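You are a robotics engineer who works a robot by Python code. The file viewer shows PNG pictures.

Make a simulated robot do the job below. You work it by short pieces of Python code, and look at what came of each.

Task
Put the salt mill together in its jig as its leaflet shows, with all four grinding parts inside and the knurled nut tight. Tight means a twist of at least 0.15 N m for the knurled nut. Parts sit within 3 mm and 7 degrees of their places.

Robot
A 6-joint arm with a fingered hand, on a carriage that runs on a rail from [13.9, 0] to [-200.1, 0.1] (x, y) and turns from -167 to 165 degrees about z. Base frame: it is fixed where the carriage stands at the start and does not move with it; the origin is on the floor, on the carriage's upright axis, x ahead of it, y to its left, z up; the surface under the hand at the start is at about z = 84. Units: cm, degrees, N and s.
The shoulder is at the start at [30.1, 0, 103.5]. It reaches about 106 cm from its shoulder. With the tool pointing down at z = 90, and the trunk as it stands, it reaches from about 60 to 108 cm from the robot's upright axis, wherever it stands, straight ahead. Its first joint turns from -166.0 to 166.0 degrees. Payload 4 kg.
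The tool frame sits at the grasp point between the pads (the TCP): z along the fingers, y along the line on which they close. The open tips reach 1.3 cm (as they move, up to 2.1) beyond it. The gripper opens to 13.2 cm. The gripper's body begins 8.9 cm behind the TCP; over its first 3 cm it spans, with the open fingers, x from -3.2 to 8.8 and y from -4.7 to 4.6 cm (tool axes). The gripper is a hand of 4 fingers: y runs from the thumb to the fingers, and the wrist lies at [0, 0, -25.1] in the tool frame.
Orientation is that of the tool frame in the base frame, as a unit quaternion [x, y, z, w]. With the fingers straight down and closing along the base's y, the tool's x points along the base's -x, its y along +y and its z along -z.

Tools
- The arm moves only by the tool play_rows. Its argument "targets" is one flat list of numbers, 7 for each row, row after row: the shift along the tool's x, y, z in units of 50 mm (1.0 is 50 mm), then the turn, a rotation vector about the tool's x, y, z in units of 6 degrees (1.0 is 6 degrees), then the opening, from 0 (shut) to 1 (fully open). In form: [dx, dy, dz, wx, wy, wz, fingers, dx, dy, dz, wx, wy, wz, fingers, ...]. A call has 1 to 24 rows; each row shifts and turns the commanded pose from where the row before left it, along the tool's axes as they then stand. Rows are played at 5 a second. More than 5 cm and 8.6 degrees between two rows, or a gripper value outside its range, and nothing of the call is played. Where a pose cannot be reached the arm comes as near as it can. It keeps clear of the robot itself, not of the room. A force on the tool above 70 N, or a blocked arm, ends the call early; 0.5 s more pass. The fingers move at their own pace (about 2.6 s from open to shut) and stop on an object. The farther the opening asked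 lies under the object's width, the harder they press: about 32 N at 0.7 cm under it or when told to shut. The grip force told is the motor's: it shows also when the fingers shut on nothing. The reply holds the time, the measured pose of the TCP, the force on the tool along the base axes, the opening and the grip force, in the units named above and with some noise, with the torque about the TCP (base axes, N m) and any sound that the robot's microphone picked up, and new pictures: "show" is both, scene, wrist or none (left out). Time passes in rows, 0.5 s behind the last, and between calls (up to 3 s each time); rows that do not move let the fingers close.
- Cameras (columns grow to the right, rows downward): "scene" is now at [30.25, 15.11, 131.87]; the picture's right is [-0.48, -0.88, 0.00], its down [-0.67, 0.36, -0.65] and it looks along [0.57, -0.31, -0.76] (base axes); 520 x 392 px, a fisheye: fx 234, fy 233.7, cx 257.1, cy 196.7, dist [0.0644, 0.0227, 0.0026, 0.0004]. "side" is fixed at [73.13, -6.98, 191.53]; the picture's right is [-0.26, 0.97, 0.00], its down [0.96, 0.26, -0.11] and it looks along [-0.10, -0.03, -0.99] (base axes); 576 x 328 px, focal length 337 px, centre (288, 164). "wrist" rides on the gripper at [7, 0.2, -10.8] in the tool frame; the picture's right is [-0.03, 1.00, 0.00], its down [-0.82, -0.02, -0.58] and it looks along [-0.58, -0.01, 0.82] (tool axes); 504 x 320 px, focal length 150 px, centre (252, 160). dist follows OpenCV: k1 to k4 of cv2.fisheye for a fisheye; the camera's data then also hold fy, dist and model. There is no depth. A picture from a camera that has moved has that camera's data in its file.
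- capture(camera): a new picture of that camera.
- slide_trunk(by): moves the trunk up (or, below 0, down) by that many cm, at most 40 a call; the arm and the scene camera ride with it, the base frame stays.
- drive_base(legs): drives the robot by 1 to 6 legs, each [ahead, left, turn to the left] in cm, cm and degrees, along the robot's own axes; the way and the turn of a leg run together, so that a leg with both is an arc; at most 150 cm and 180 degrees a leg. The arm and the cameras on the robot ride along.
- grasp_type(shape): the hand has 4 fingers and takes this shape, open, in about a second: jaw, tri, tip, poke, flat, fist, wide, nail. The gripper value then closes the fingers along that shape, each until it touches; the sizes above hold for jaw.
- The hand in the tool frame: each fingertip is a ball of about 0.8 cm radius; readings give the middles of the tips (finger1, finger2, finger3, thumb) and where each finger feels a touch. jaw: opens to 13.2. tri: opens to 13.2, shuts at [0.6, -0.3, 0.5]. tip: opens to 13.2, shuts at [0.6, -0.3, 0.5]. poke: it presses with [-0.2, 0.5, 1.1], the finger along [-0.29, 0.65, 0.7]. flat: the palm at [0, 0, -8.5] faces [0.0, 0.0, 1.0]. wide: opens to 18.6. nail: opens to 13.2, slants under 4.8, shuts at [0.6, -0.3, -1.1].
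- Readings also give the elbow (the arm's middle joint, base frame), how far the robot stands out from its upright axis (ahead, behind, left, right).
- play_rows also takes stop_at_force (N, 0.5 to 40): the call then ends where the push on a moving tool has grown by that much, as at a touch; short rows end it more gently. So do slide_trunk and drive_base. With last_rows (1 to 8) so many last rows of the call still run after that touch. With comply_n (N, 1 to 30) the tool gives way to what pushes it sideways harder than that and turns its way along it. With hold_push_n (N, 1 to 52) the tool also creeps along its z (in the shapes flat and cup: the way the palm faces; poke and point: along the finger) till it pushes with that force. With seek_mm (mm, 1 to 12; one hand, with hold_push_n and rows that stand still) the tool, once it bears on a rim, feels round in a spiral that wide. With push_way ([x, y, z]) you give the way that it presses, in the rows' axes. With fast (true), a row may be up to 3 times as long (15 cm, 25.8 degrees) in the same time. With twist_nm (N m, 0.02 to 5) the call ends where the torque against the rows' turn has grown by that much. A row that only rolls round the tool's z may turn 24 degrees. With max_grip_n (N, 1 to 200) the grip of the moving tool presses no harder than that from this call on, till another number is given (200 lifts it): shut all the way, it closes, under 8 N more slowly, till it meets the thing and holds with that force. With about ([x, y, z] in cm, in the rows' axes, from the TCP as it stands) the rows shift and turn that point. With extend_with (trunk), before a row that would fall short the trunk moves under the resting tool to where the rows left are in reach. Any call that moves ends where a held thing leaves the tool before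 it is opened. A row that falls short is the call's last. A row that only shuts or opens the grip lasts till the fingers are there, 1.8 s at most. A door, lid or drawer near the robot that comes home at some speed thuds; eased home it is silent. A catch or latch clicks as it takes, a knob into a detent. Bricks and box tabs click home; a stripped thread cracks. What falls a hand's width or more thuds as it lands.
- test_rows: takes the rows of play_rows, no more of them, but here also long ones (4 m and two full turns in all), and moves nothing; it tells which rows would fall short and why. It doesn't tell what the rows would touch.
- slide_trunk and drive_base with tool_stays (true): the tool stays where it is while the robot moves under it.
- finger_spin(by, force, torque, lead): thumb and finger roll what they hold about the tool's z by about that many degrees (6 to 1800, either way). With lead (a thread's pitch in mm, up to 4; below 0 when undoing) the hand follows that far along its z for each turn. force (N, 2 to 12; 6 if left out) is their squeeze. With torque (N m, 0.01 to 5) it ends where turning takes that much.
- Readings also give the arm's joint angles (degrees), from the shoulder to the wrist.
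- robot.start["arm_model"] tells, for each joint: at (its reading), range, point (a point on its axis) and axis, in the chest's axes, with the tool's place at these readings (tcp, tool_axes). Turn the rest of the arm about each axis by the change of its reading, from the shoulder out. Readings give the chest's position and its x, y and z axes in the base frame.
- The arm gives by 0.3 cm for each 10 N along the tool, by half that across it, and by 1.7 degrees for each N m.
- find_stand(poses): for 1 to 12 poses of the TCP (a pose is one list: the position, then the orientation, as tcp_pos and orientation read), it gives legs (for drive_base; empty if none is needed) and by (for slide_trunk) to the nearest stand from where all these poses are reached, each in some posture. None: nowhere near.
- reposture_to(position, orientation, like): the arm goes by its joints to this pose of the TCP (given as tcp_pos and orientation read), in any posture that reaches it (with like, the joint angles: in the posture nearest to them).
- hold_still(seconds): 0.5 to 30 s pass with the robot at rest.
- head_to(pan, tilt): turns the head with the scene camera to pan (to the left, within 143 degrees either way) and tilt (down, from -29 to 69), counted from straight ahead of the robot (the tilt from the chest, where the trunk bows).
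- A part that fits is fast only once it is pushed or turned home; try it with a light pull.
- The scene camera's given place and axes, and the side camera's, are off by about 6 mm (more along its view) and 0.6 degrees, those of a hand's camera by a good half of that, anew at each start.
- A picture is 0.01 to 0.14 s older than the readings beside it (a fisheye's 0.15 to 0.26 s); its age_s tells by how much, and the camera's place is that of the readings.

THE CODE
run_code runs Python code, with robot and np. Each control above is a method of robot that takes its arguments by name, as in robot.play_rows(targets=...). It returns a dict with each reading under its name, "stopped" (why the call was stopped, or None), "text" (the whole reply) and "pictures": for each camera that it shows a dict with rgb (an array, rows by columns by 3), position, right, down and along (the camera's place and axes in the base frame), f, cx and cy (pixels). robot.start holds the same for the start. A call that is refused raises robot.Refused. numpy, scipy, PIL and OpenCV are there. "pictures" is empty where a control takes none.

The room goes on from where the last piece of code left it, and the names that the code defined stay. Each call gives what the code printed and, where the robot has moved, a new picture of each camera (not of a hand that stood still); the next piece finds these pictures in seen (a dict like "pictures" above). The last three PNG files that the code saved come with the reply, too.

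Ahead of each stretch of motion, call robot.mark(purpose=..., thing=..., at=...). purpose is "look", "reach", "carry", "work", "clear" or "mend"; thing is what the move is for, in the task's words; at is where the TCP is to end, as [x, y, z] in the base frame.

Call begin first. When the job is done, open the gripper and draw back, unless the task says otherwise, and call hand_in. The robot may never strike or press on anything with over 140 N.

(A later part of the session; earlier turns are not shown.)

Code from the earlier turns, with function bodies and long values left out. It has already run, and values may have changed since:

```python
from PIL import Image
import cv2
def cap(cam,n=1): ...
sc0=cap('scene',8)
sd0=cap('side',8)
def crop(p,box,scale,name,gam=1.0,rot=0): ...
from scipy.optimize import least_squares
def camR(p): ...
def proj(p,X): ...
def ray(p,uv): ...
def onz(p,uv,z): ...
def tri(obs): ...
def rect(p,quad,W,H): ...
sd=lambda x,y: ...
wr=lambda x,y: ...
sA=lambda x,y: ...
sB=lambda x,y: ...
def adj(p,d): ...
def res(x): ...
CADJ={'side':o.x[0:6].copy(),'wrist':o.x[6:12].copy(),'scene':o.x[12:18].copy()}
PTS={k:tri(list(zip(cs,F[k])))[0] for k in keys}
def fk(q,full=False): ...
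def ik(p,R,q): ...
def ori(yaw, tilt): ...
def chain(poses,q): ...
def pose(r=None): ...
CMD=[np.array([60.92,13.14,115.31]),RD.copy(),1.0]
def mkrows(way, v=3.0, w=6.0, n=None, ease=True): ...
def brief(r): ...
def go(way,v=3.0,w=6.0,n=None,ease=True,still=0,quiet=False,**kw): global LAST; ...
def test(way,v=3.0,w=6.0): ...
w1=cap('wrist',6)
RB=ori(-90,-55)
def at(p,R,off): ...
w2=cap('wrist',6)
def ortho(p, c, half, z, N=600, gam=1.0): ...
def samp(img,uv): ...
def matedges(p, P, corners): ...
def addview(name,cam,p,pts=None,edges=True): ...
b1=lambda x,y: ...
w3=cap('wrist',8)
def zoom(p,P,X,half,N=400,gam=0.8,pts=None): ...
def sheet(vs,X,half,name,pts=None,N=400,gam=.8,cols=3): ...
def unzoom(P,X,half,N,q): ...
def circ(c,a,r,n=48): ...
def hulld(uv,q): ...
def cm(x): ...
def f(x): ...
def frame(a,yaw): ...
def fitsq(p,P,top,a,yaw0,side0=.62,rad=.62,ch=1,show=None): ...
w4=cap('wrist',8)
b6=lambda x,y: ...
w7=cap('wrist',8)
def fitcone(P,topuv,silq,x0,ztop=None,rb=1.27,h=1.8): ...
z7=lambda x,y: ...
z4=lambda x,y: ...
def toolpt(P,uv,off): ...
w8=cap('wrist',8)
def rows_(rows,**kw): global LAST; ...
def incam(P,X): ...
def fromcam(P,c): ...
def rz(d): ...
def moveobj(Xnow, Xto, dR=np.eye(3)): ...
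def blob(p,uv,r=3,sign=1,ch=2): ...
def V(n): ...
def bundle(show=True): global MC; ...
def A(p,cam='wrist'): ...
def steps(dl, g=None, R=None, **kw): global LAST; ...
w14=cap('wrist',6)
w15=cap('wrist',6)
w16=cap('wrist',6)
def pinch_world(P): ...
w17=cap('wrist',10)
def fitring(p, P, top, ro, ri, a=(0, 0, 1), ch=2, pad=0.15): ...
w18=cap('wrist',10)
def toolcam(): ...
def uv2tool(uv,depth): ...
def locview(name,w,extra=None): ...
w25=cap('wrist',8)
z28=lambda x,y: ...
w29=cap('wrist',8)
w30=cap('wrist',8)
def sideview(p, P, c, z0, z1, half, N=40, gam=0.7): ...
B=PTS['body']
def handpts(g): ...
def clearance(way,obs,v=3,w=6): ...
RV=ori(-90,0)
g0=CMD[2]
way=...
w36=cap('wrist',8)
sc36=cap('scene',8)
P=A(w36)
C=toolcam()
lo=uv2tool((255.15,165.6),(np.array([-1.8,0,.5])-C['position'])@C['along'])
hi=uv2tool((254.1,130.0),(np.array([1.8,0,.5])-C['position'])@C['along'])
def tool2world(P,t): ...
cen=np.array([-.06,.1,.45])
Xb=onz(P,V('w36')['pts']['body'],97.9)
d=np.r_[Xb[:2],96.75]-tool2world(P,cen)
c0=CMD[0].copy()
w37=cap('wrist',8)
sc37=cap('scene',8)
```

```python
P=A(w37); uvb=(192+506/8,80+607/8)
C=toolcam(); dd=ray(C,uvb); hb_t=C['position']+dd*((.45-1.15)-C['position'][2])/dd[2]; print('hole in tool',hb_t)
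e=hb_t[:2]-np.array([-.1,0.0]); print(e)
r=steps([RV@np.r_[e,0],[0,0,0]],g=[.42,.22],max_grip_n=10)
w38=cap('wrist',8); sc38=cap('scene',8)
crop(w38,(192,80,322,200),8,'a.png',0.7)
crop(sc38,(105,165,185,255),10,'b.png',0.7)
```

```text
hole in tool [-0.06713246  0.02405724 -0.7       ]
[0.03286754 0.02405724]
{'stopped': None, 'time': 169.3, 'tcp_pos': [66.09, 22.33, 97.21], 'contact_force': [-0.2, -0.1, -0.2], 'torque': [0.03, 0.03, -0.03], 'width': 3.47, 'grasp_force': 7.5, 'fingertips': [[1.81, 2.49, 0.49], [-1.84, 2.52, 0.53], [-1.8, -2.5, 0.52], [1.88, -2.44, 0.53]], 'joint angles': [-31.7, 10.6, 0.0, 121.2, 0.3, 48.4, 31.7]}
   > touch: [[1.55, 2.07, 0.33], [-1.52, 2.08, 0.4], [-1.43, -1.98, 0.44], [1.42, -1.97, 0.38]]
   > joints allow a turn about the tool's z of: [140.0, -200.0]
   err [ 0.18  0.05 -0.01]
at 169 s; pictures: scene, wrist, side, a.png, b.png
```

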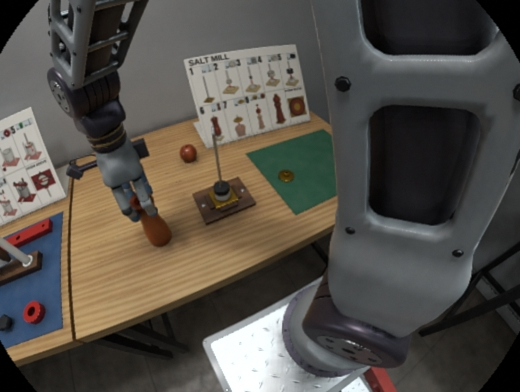

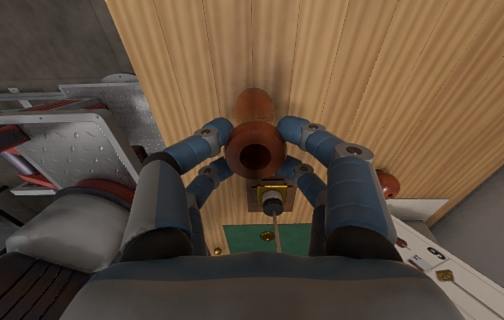

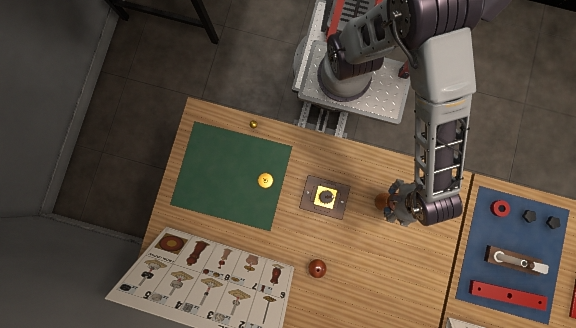

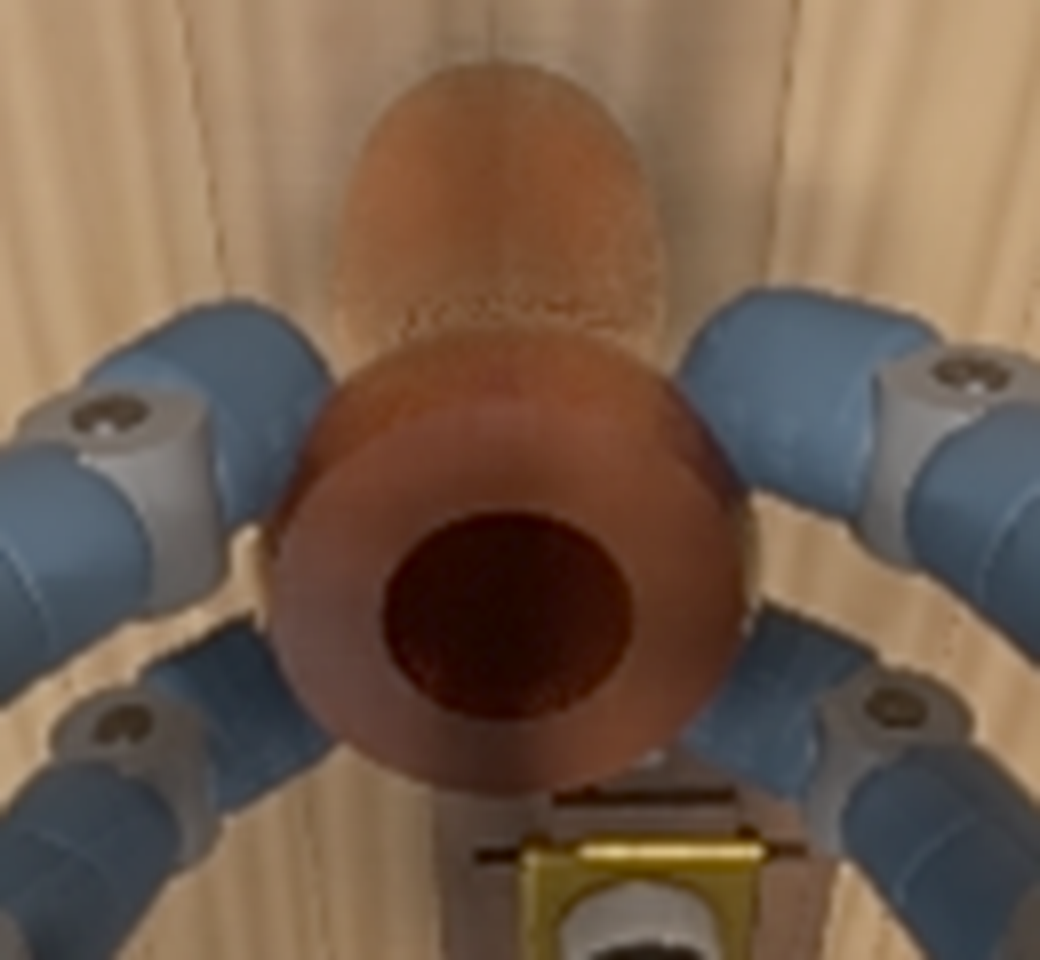

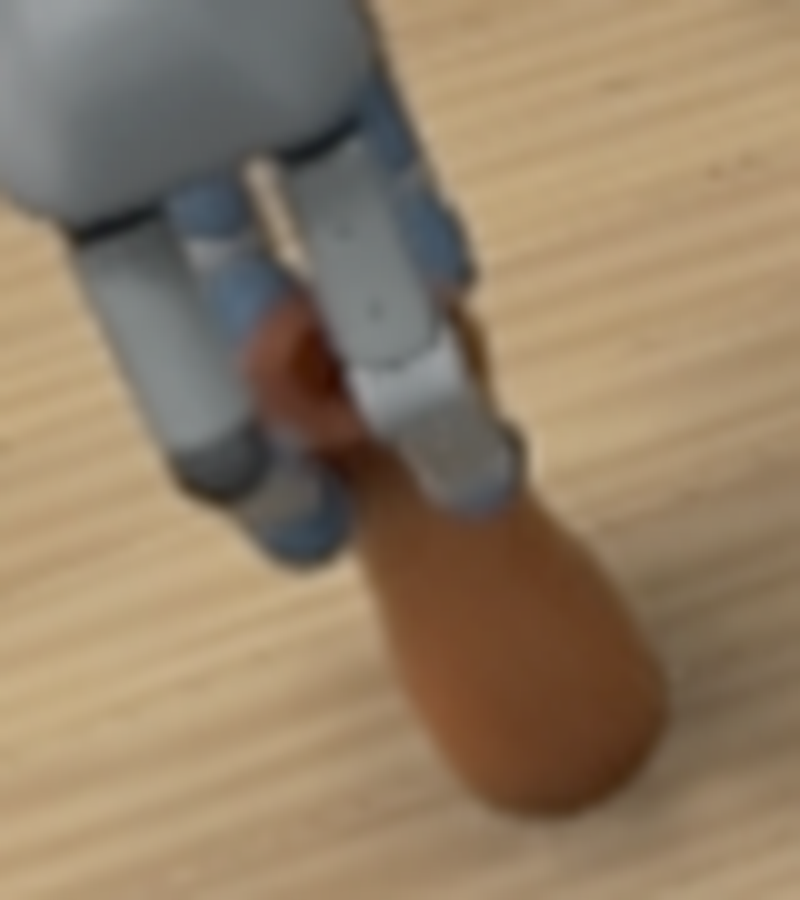

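```python
CMD[0]=CMD[0]+np.array([.1,.08,0.03])
tg=np.array([69.5,3.87,121.2])
robot.mark(purpose='carry',thing='mill body',at=[69.5,3.87,99.5])
c0=CMD[0].copy()
way=[(c0+[0,0,2.],RV,.18),([67,17.5,116.5],RV,.18),([68.7,8.5,122],RV,.18),(tg,RV,.18)]
test(way,v=2.4)
r=go(way,v=2.4,still=2)
w39=cap('wrist',8); sc39=cap('scene',8); sd39=cap('side',8)
crop(w39,(192,60,322,200),7,'a.png',0.7)
crop(sc39,(160,30,280,220),5,'b.png',0.7)
```

```text
17 every row is in reach
fingertips at the last pose, as now bent (base frame): [[72.0, 5.8, 120.7], [72.0, 2.2, 120.8], [67.0, 2.2, 120.8], [67.1, 5.9, 120.8]]
{'stopped': None, 'time': 173.4, 'tcp_pos': [69.5, 3.87, 121.16], 'contact_force': [-0.6, -0.4, -0.7], 'torque': [-0.01, 0.02, -0.03], 'width': 3.47, 'grasp_force': 10.3, 'fingertips': [[1.75, 2.49, 0.43], [-1.84, 2.52, 0.53], [-1.77, -2.47, 0.49], [1.88, -2.44, 0.53]], 'joint angles': [-5.6, -2.8, 0.0, 98.4, 0.1, 84.7, 5.7]}
   > mean force: [0.12, -0.13, -1.32]
   > touch: [[1.47, 2.02, 0.46], [-1.46, 2.07, 0.45], [-1.53, -1.95, 0.39], [1.5, -1.87, 0.42]]
   > joints allow a turn about the tool's z of: [160.0, -170.0]
   err [ 0.   -0.   -0.04] [ 0.08  0.24 -0.16]
at 173 s; pictures: scene, wrist, side, a.png, b.png
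```

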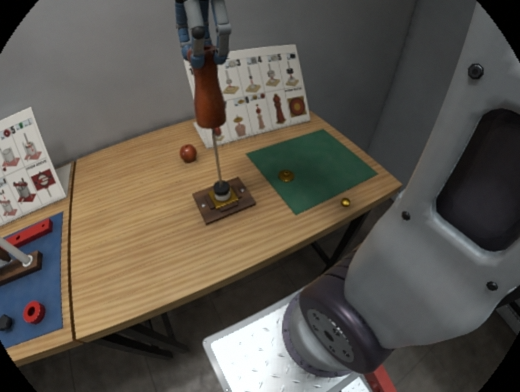

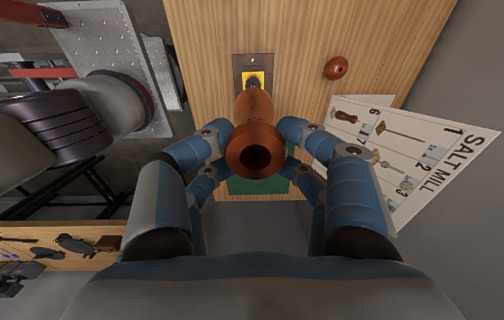

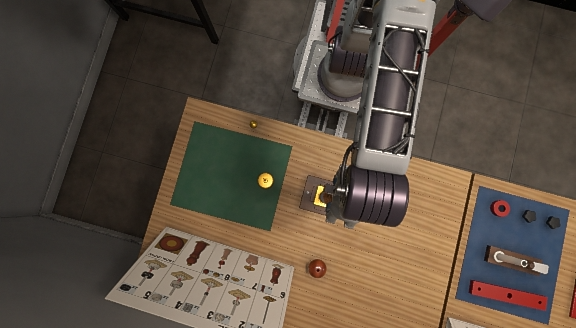

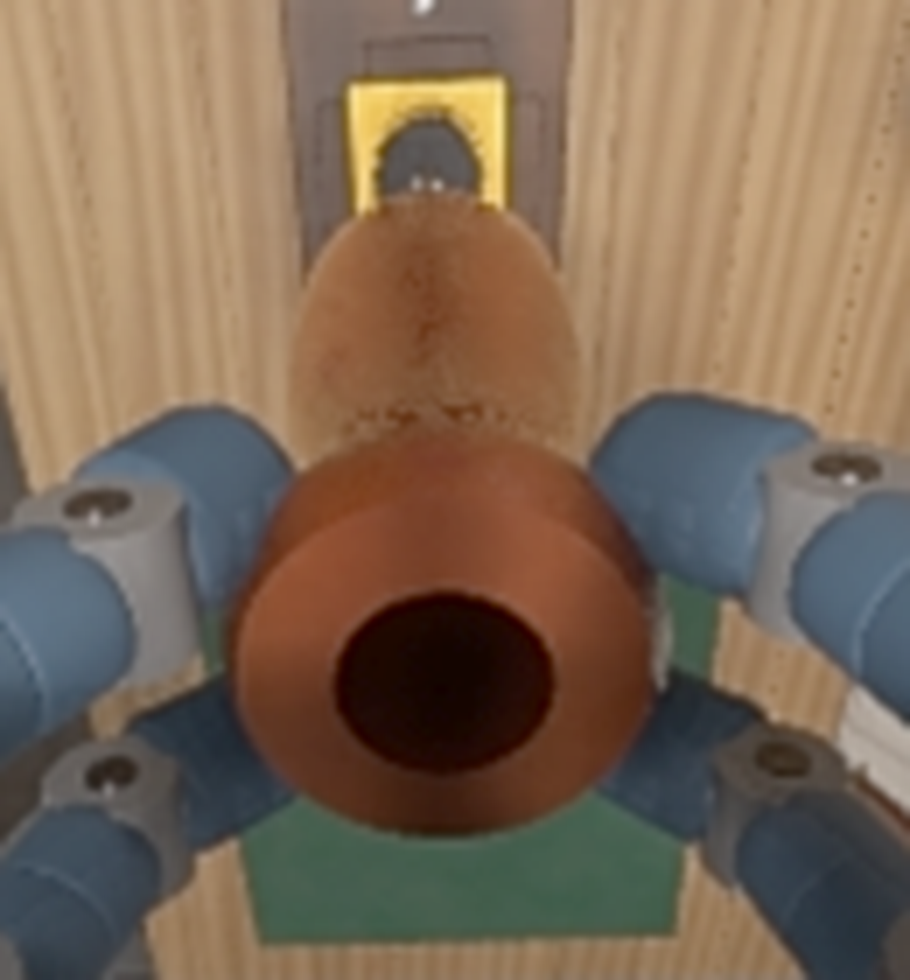

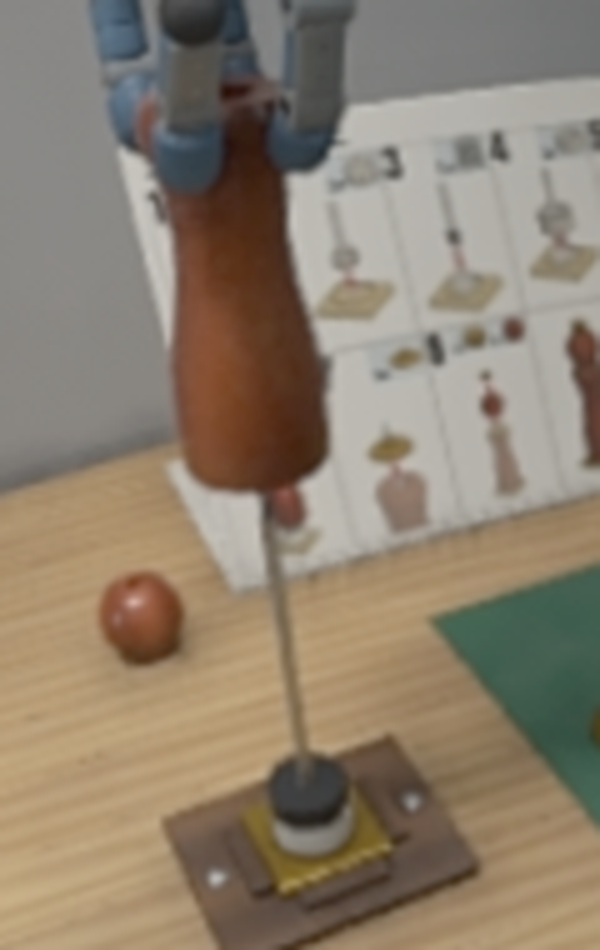

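```python
addview('w39','wrist',w39,{'s2':blob(w39,(252.5,59.8))}); bundle(False); P=A(w39); print(w39['dv'].round(2),PTS['tip'],PTS['foot'])
C=toolcam()
dd=ray(C,(255.43,157.4)); btop=C['position']+dd*(-.82-C['position'][2])/dd[2]
dd=ray(C,(253.9,87.6)); bb=C['position']+dd*(13.2-C['position'][2])/dd[2]
dd=ray(C,(253.9,87.1)); bb0=C['position']+dd*(13.35-C['position'][2])/dd[2]
print(btop,bb,bb0,hb_t)
bbot=np.r_[hb_t[:2]+(bb-bb0)[:2],13.2]
Tt,Tb=tool2world(P,btop),tool2world(P,bbot); print(Tt,Tb)
Image.fromarray(np.hstack([sideview(sc39,A(sc39,'scene'),PTS['tip'],100,123,4.5,40),sideview(w39,P,PTS['tip'],60,123,4.5,40)[:920]])).save('a.png')
d=(PTS['tip']-(Tt+Tb)/2)*[1,1,0]; print(d); assert np.abs(d).max()<.35
c0=CMD[0].copy()
r=go([(c0+d+[0,0,-2],RV,.18),(c0+d+[0,0,-17.2],RV,.18)],v=1.0,stop_at_force=3)
w40=cap('wrist',8); sc40=cap('scene',8)
crop(w40,(212,50,292,130),12,'b.png',0.7)
Image.fromarray(sideview(sc40,A(sc40,'scene'),PTS['foot'],82,106,5,40)).save('c.png')
```

```text
w39 64
[-0.02 -0.   -0.04  0.03  0.03  0.04] [ 69.49261425   3.82048488 106.75420061] [69.50404227  3.79339941 86.28577981]
[-0.15123968  0.0222274  -0.82      ] [ 2.72186379  0.1051269  13.2       ] [ 2.76417911  0.10758883 13.35      ] [-0.06713246  0.02405724 -0.7       ]
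[ 69.59734229   3.70295823 122.07556885] [ 69.50367136   3.77528308 108.05600602]
[-0.05789258  0.08136422 -0.        ]
{'stopped': None, 'time': 181.0, 'tcp_pos': [69.36, 4.04, 103.98], 'contact_force': [0.3, -0.3, -0.8], 'torque': [0.03, -0.04, 0.01], 'width': 3.45, 'grasp_force': 10.1, 'fingertips': [[1.89, 2.48, 0.48], [-1.84, 2.52, 0.53], [-1.77, -2.47, 0.49], [1.88, -2.44, 0.53]], 'joint angles': [-5.7, 2.3, 0.0, 119.7, 0.2, 58.3, 5.8]}
   > touch: [[1.4, 2.02, 0.36], [-1.48, 1.97, 0.44], [-1.51, -1.97, 0.45], [1.53, -1.97, 0.41]]
   > joints allow a turn about the tool's z of: [160.0, -170.0]
   err [-0.08  0.09 -0.02] [ 0.08  0.24 -0.16]
at 181 s; pictures: scene, wrist, side, a.png, b.png, c.png
```

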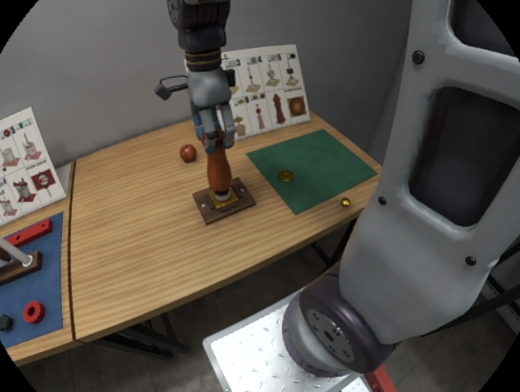

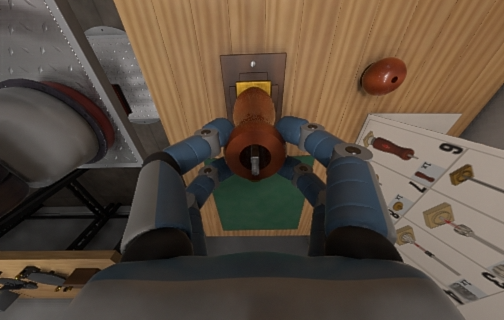

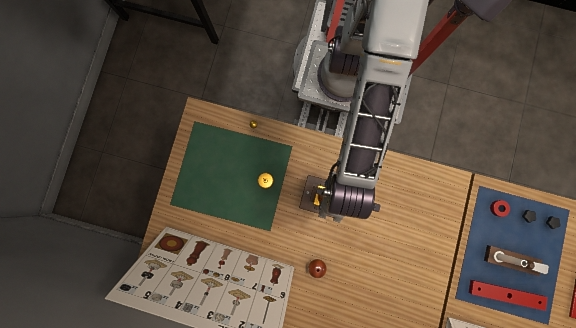

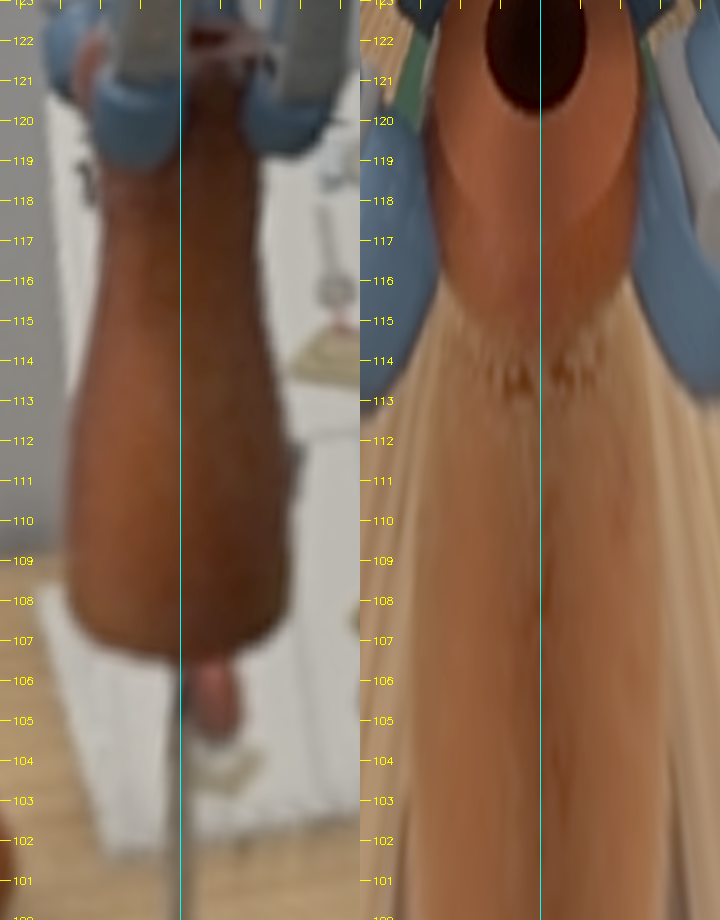

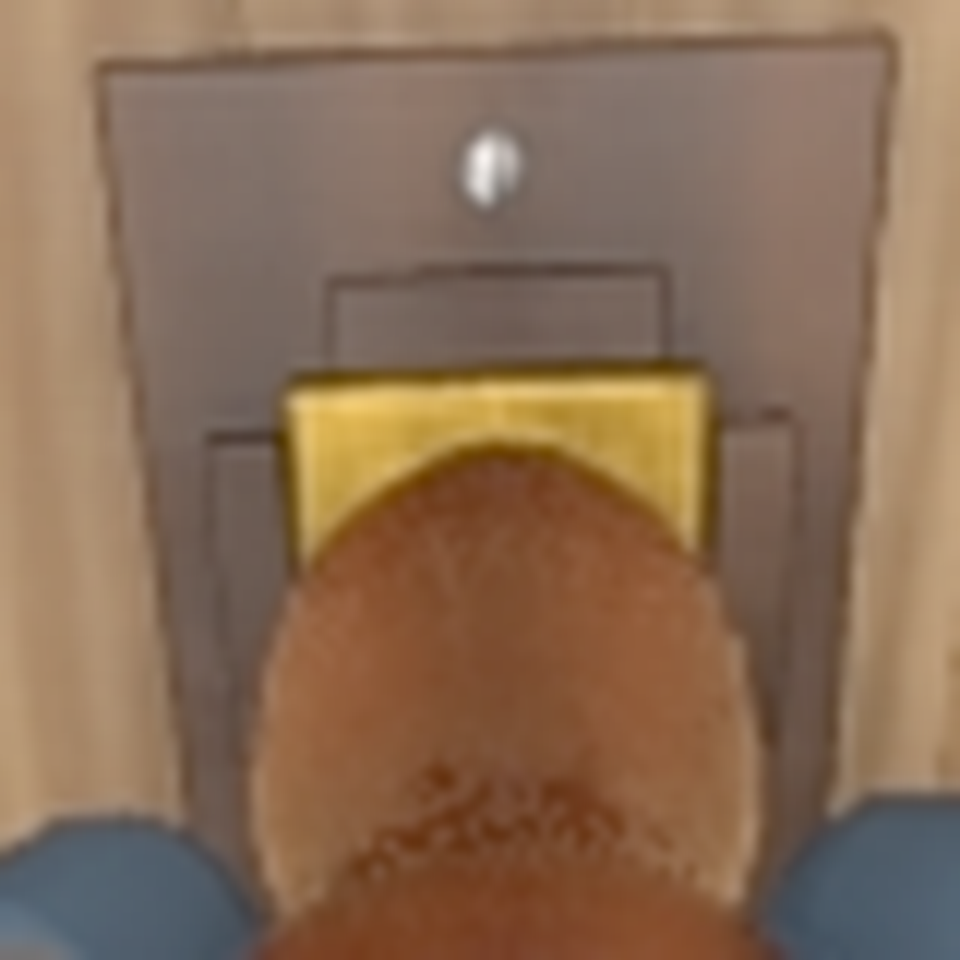

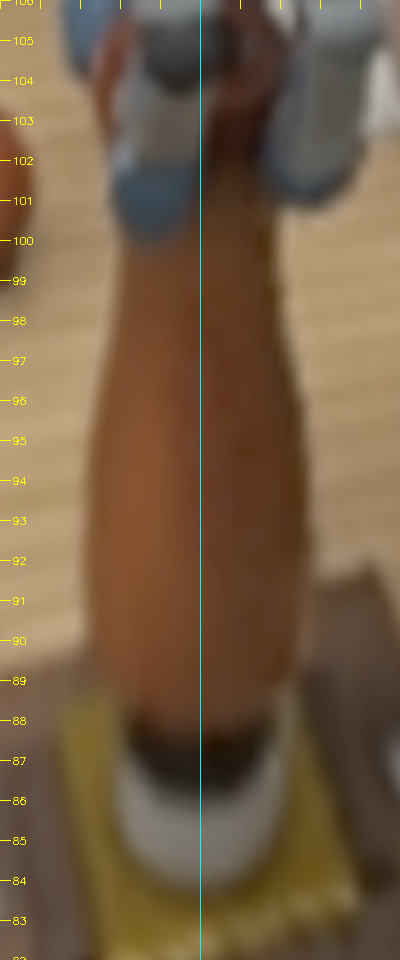

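```python
r=steps([[0,-.06,-.3]]+[[0,0,-.4]]*8+[[0,0,-.2]]*9,stop_at_force=3.0)
w41=cap('wrist',8); sc41=cap('scene',8)
crop(w41,(212,60,302,230),6,'b.png',0.7)
Image.fromarray(sideview(sc41,A(sc41,'scene'),PTS['foot'],80,108,5,36)).save('c.png')
```

```text
{'stopped': "stopped in row 17: the force on the tool changed by as much as was asked; the commanded pose now lies on the row's line, as far along as the tool got", 'time': 184.9, 'tcp_pos': [69.52, 4.07, 99.35], 'contact_force': [0.4, -0.1, 0.1], 'torque': [-0.02, 0.0, 0.02], 'width': 3.45, 'grasp_force': 10.3, 'fingertips': [[1.82, 2.42, 0.39], [-1.81, 2.36, 0.51], [-1.77, -2.47, 0.49], [1.88, -2.44, 0.53]], 'joint angles': [-5.7, 5.7, 0.0, 123.9, 0.2, 50.7, 5.7]}
   > touch: [[1.51, 1.98, 0.38], [-1.42, 2.02, 0.44], [-1.46, -2.05, 0.35], [1.59, -1.99, 0.41]]
   > joints allow a turn about the tool's z of: [160.0, -170.0]
   > stopped in row 17: the force on the tool changed by as much as was asked; the commanded pose now lies on the row's line, as far along as the tool got
   err [0.08 0.18 0.65]
at 185 s; pictures: scene, wrist, side, b.png, c.png
```

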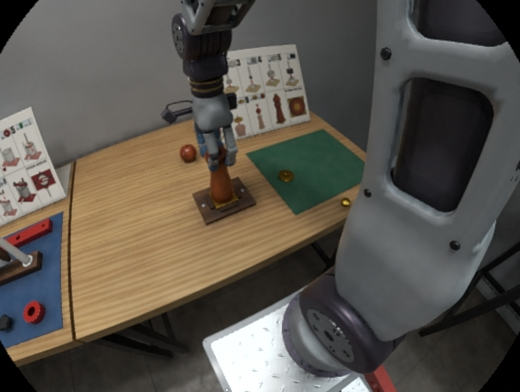

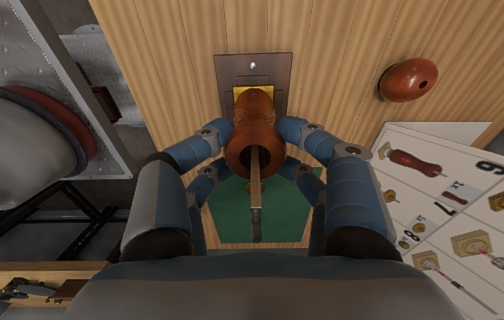

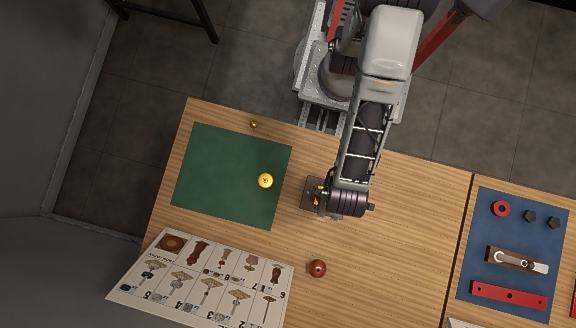

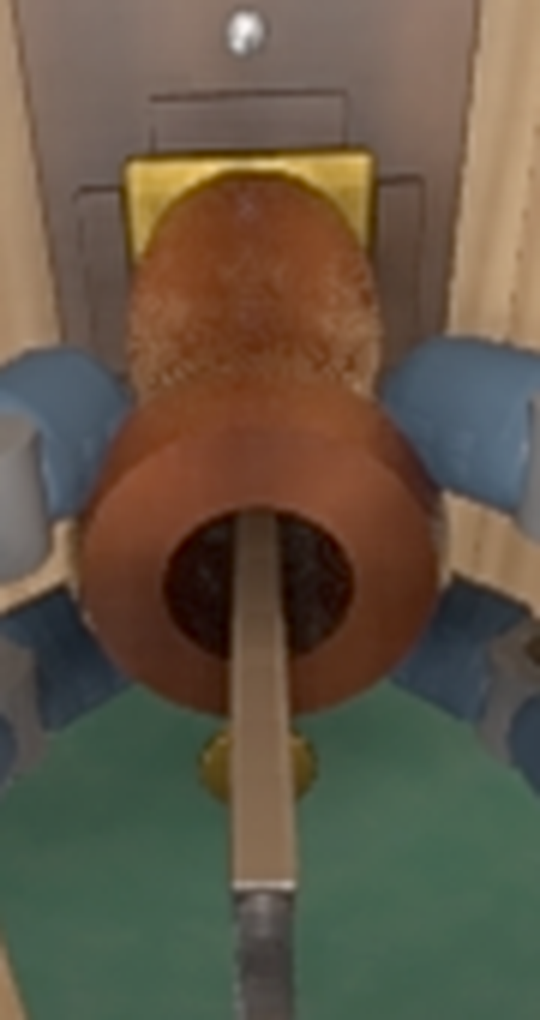

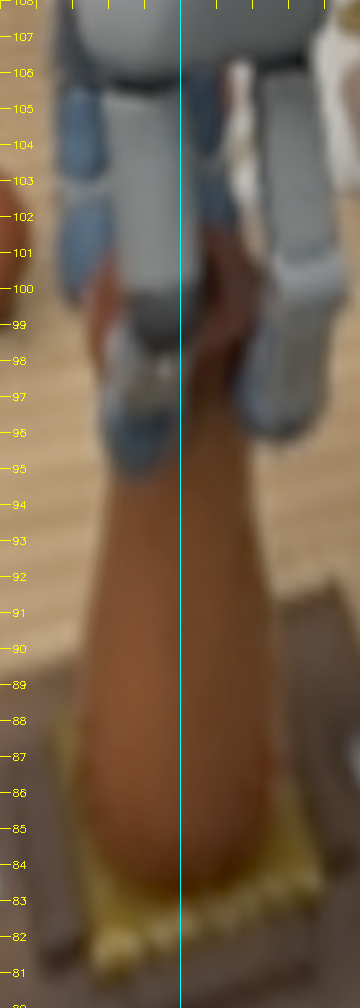

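```python
Xd,e=tri([(A(sd0,'side'),sd(422,362)),(A(w1),b1(765,415)),(A(sc0,'scene'),sB(130,342))]); print(Xd,e)
Image.fromarray(np.vstack([np.hstack([sideview(p,A(p,c),Xd,82,87.5,3.2,70) for p,c in l]) for l in (((w2,'wrist'),(w4,'wrist'),(w7,'wrist')),((w17,'wrist'),(w3,'wrist'),(w8,'wrist')))])).save('a.png')
Xn=PTS['nut']; print(Xn)
Image.fromarray(np.vstack([np.hstack([sideview(p,A(p,c),Xn,83,87,2,110) for p,c in l]) for l in (((w2,'wrist'),(w4,'wrist'),(w7,'wrist')),((w17,'wrist'),(w18,'wrist'),(w8,'wrist')))])).save('b.png')
Xk=PTS['head']; print(Xk)
Image.fromarray(np.vstack([np.hstack([sideview(p,A(p,c),Xk,82,91,3.6,60) for p,c in l]) for l in (((w15,'wrist'),(w25,'wrist'),(w30,'wrist')),((w16,'wrist'),(w41,'wrist'),(w29,'wrist')))])).save('c.png')
```

```text
[ 69.26370502 -15.62975089  85.77363224] [array([ 0. , -0.1]), array([0.1, 0.2]), array([0. , 0.1])]
[ 52.81856289 -24.3120985   84.98553305]
[90.96196885  6.85892085 89.04326197]
at 185 s; pictures: a.png, b.png, c.png
```

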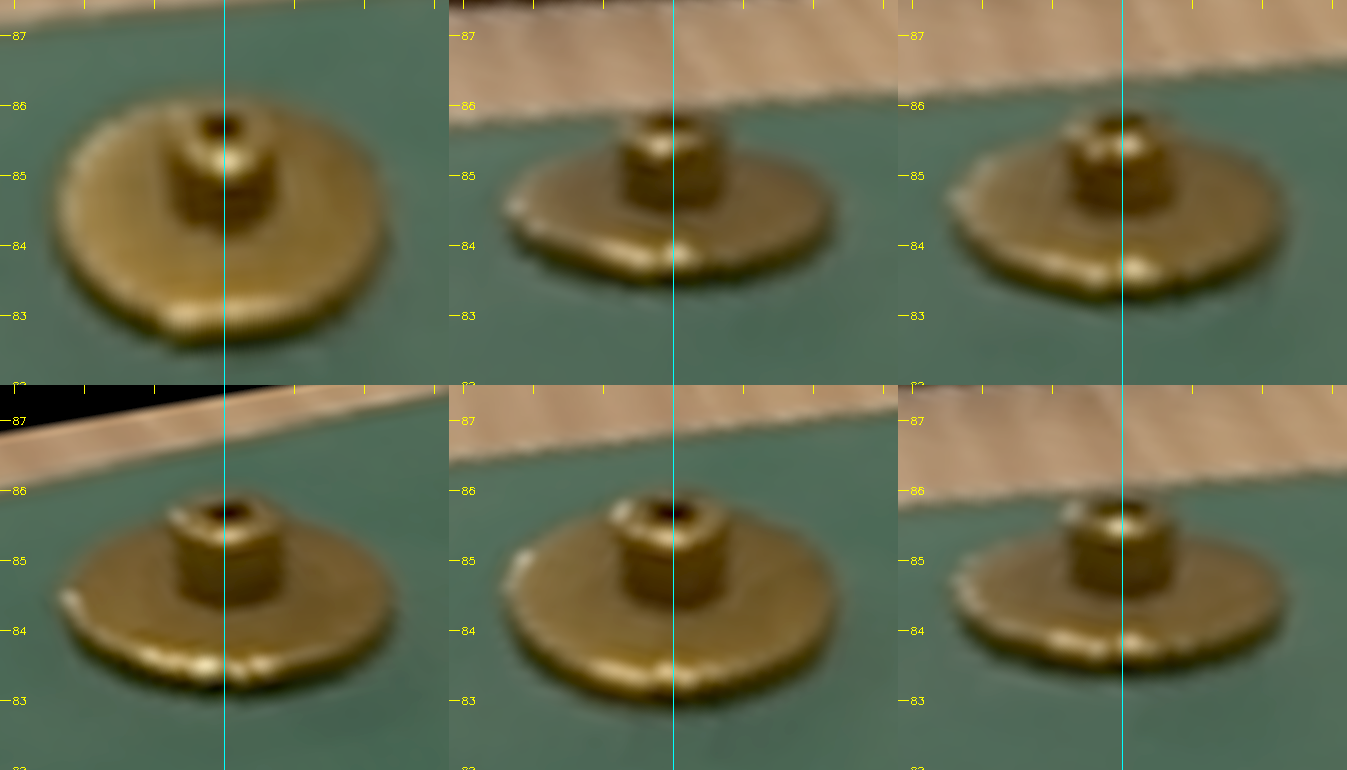

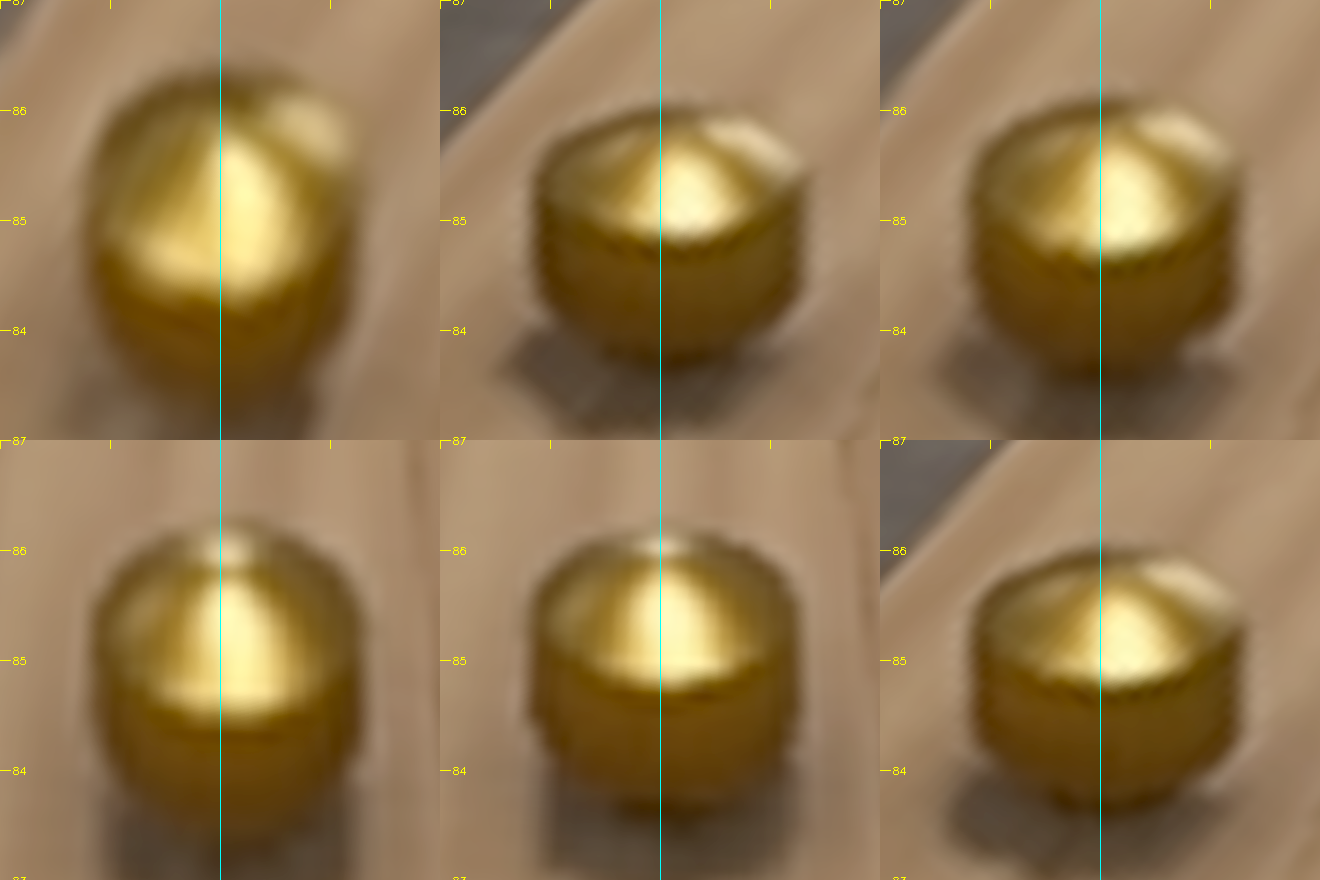

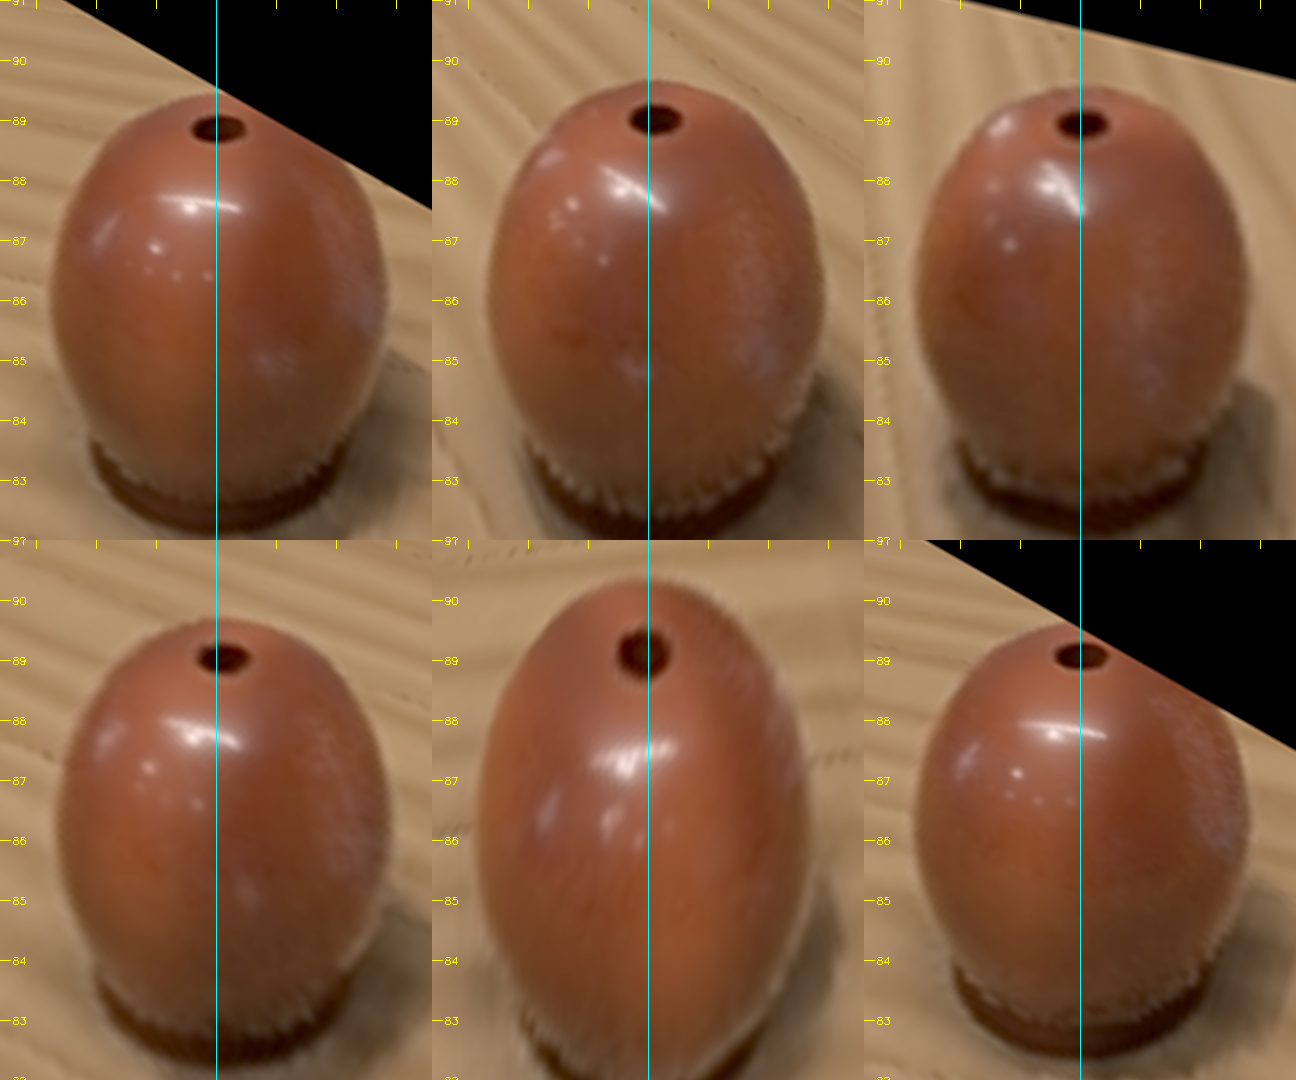

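```python
robot.mark(purpose='clear',thing='mill body',at=(CMD[0]+[0,0,4]).round(1).tolist())
r=robot.grasp_type(shape='nail'); LAST=r; CMD[2]=1.0; CMD[1]=RV; brief(r)
c0=CMD[0].copy()
robot.mark(purpose='reach',thing='drive disc',at=[69.3,-15.6,84.5])
way=[(c0+[0,-.5,3],RV,.9),([69.4,-7,102.5],RV,.6),([69.3,-14.5,95],RV,.38),([69.27,-15.6,89.0],RV,.34)]
clearance(way,[(69.5,3.85,106.7,.35),(69.5,3.85,100.2,2.9)],v=2.6)
r=go(way,v=2.6,still=3)
w42=cap('wrist',8); sc42=cap('scene',8)
crop(w42,(152,70,352,230),6,'a.png',0.7)
crop(sc42,(240,100,340,200),9,'b.png',0.7)
Image.fromarray(sideview(sc42,A(sc42,'scene'),PTS['foot'],80,108,5,36)).save('c.png')
```

```text
{'stopped': None, 'time': 185.8, 'tcp_pos': [69.52, 4.07, 99.33], 'contact_force': [-0.9, 0.3, -0.3], 'torque': [0.0, -0.02, -0.01], 'width': 12.35, 'grasp_force': 0.1, 'fingertips': [[1.78, 7.09, 0.68], [-1.76, 7.07, 0.64], [-1.82, -7.31, 0.63], [1.79, -7.2, 0.6]], 'joint angles': [-5.7, 5.7, 0.0, 123.9, 0.2, 50.7, 5.7]}
14 [[2.3, 3.5], [4.1, 3.4], [4.0, 2.9], [4.4, 2.8], [4.7, 3.9], [5.0, 5.8], [5.8, 7.5], [6.4, 9.3], [7.4, 9.1], [8.7, 8.3], [9.5, 7.8], [10.1, 7.6], [10.3, 7.7], [10.3, 7.8]]
{'stopped': None, 'time': 189.5, 'tcp_pos': [69.1, -15.75, 88.96], 'contact_force': [0.5, -1.1, -0.1], 'torque': [0.01, 0.0, -0.02], 'width': 4.37, 'grasp_force': 0.0, 'fingertips': [[1.78, 2.92, -1.08], [-1.83, 3.0, -1.14], [-1.76, -3.05, -1.05], [1.79, -3.1, -1.15]], 'joint angles': [21.9, 18.5, 0.0, 126.2, 0.0, 35.6, -21.8]}
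   > mean force: [-0.1, 0.29, -0.06]
   > joints allow a turn about the tool's z of: [190.0, -150.0]
   err [-0.17 -0.15 -0.04] [ 0.08  0.24 -0.16]
at 190 s; pictures: scene, wrist, side, a.png, b.png, c.png
```

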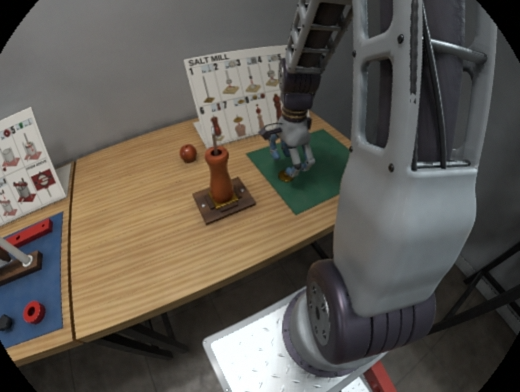

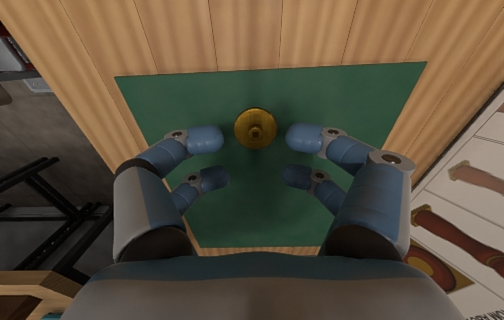

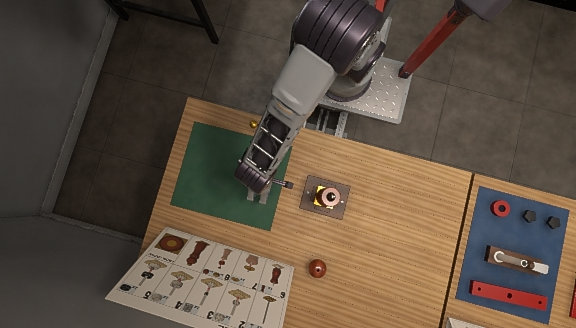

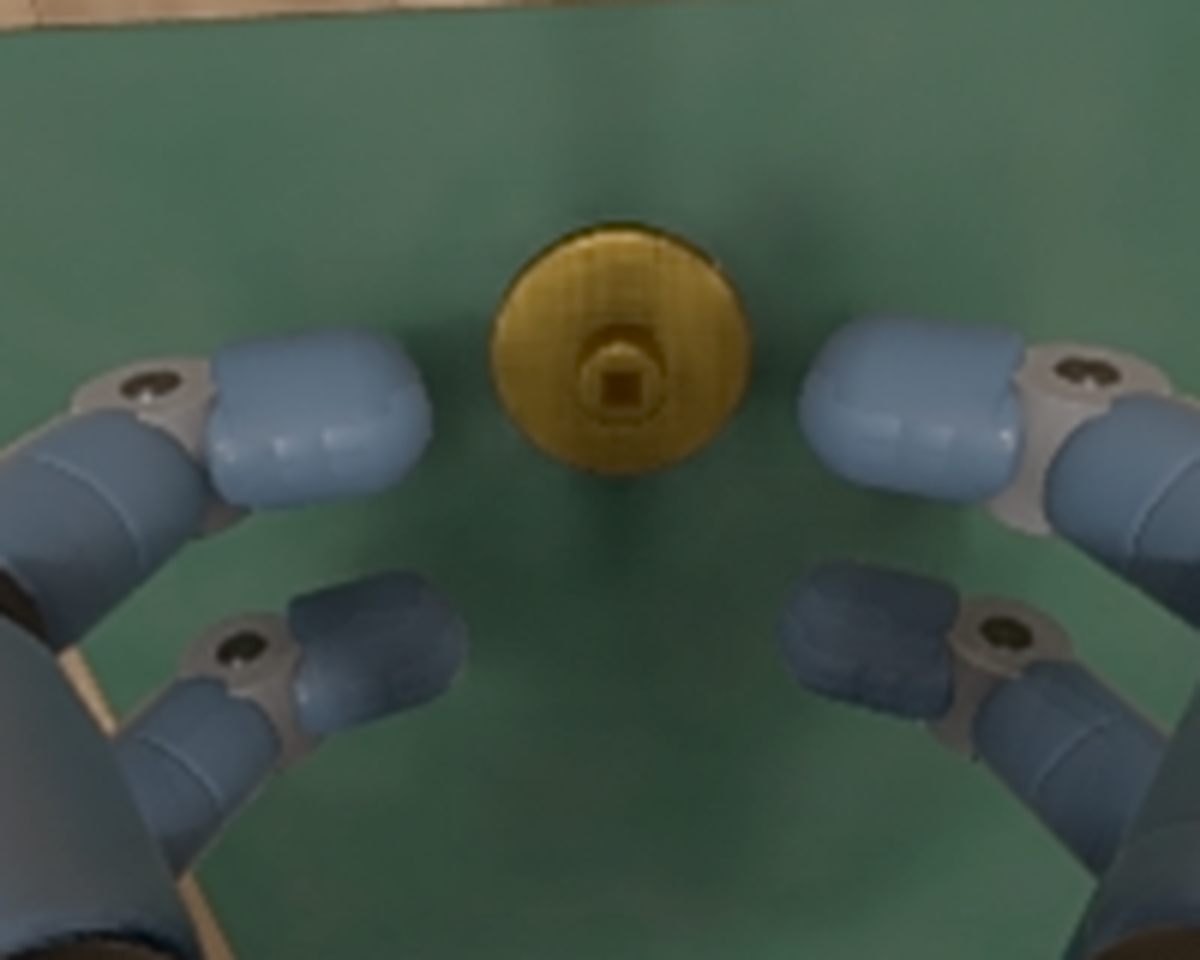

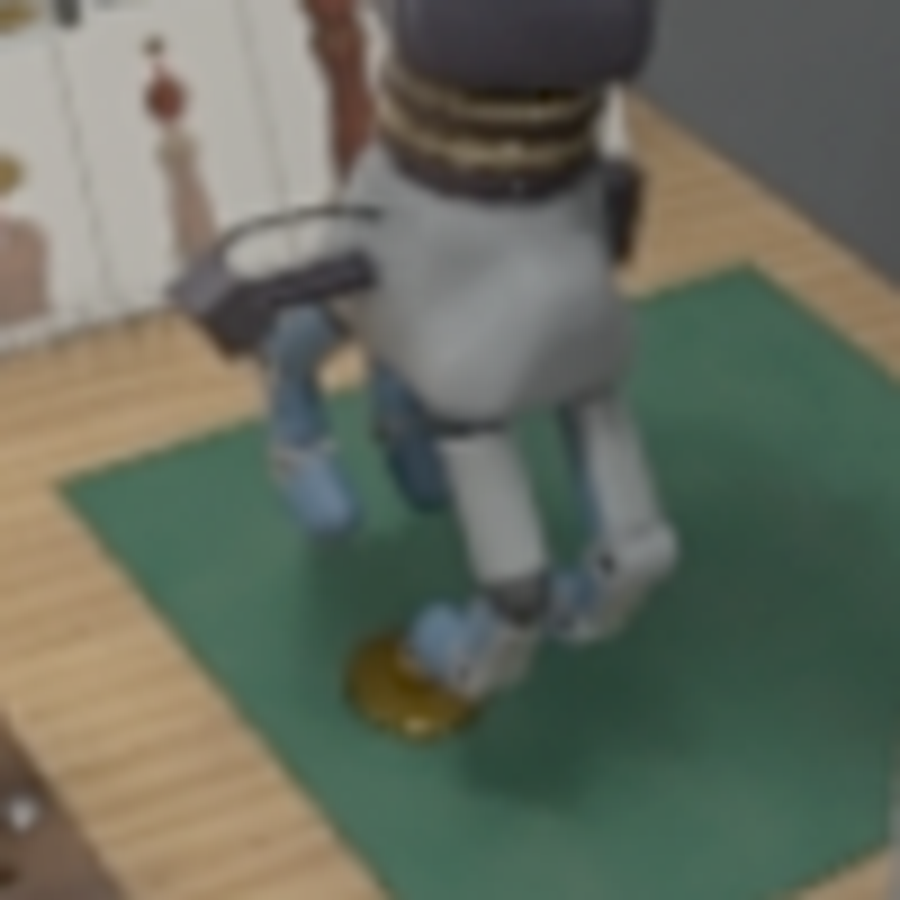

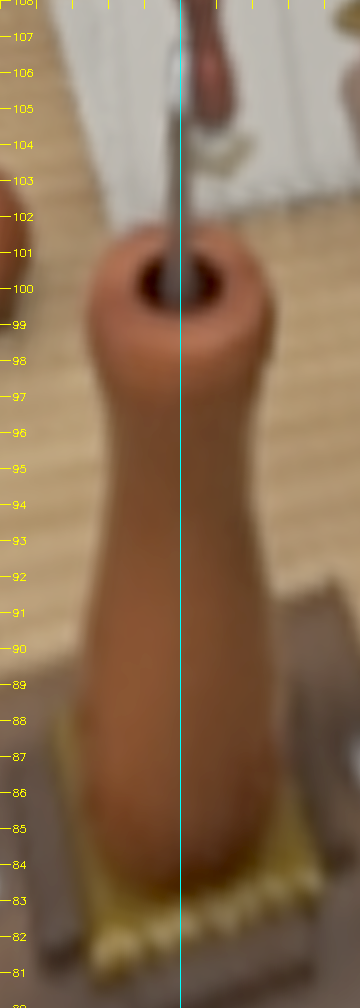

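```python
addview('w42','wrist',w42,{}); bundle(False); P=A(w42); print(w42['dv'].round(2))
uvd=(152+621/6,70+387/6)
print(tri([(P,uvd),(A(sd0,'side'),sd(422,362)),(A(w1),b1(765,415)),(A(sc0,'scene'),sB(130,342))]))
s42=fitsq(w42,P,onz(P,uvd,85.75),np.array([0,0,1.]),0,rad=.58,ch=0); print(s42)
def outline(p,P,c,r0,ch=0,n=72):
    a=p['rgb'][...,ch].astype(float)-p['rgb'][...,1]*0.9; out=[]
    for t in np.linspace(0,2*np.pi,n,endpoint=False):
        rs=np.linspace(r0-.5,r0+.5,41); X=np.array(c)+rs[:,None]*[np.cos(t),np.sin(t),0]; v=samp(a,proj(P,X)); m=(v[:6].mean()+v[-6:].mean())/2
        j=np.where((v[:-1]>m)&(v[1:]<=m))[0]
        if len(j): out.append(X[j[-1]])
    out=np.array(out); o=least_squares(lambda x:np.hypot(*(out[:,:2]-x[:2]).T)-x[2],[c[0],c[1],r0],loss='soft_l1',f_scale=.05); return o.x
for z in (84.4,84.55,84.7): print(z,outline(w42,P,[69.3,-15.6,z],2.35).round(2))
Image.fromarray(np.hstack([ortho(P|{'rgb':w42['rgb']},s42[0],1.2,85.75,600,.7),ortho(P|{'rgb':w42['rgb']},s42[0],3,84.6,600,.7)])).save('a.png')
crop(w42,(180,115,235,165),18,'b.png',0.7)
print(tool2world(P,np.array([-.1,0,0])))
```

```text
w42 106
[-0.02 -0.02  0.01  0.05  0.05 -0.01]
(array([ 69.25598285, -15.63799552,  85.81981079]), [array([ 0. , -0.5]), array([-0. , -0.2]), array([0. , 0.2]), array([0.1, 0. ])])
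(array([ 69.27667156, -15.82202803,  85.75      ]), np.float64(-1.0115531212521705), np.float64(0.7876298226297286), np.float64(4.111119803012438), array([255.72515384, 135.34426918]))
84.4 [ 69.27 -15.85   2.37]
84.55 [ 69.27 -15.8    2.36]
84.7 [ 69.27 -15.74   2.34]
[ 69.17093152 -15.88089081  88.80540345]
at 190 s; pictures: a.png, b.png
```

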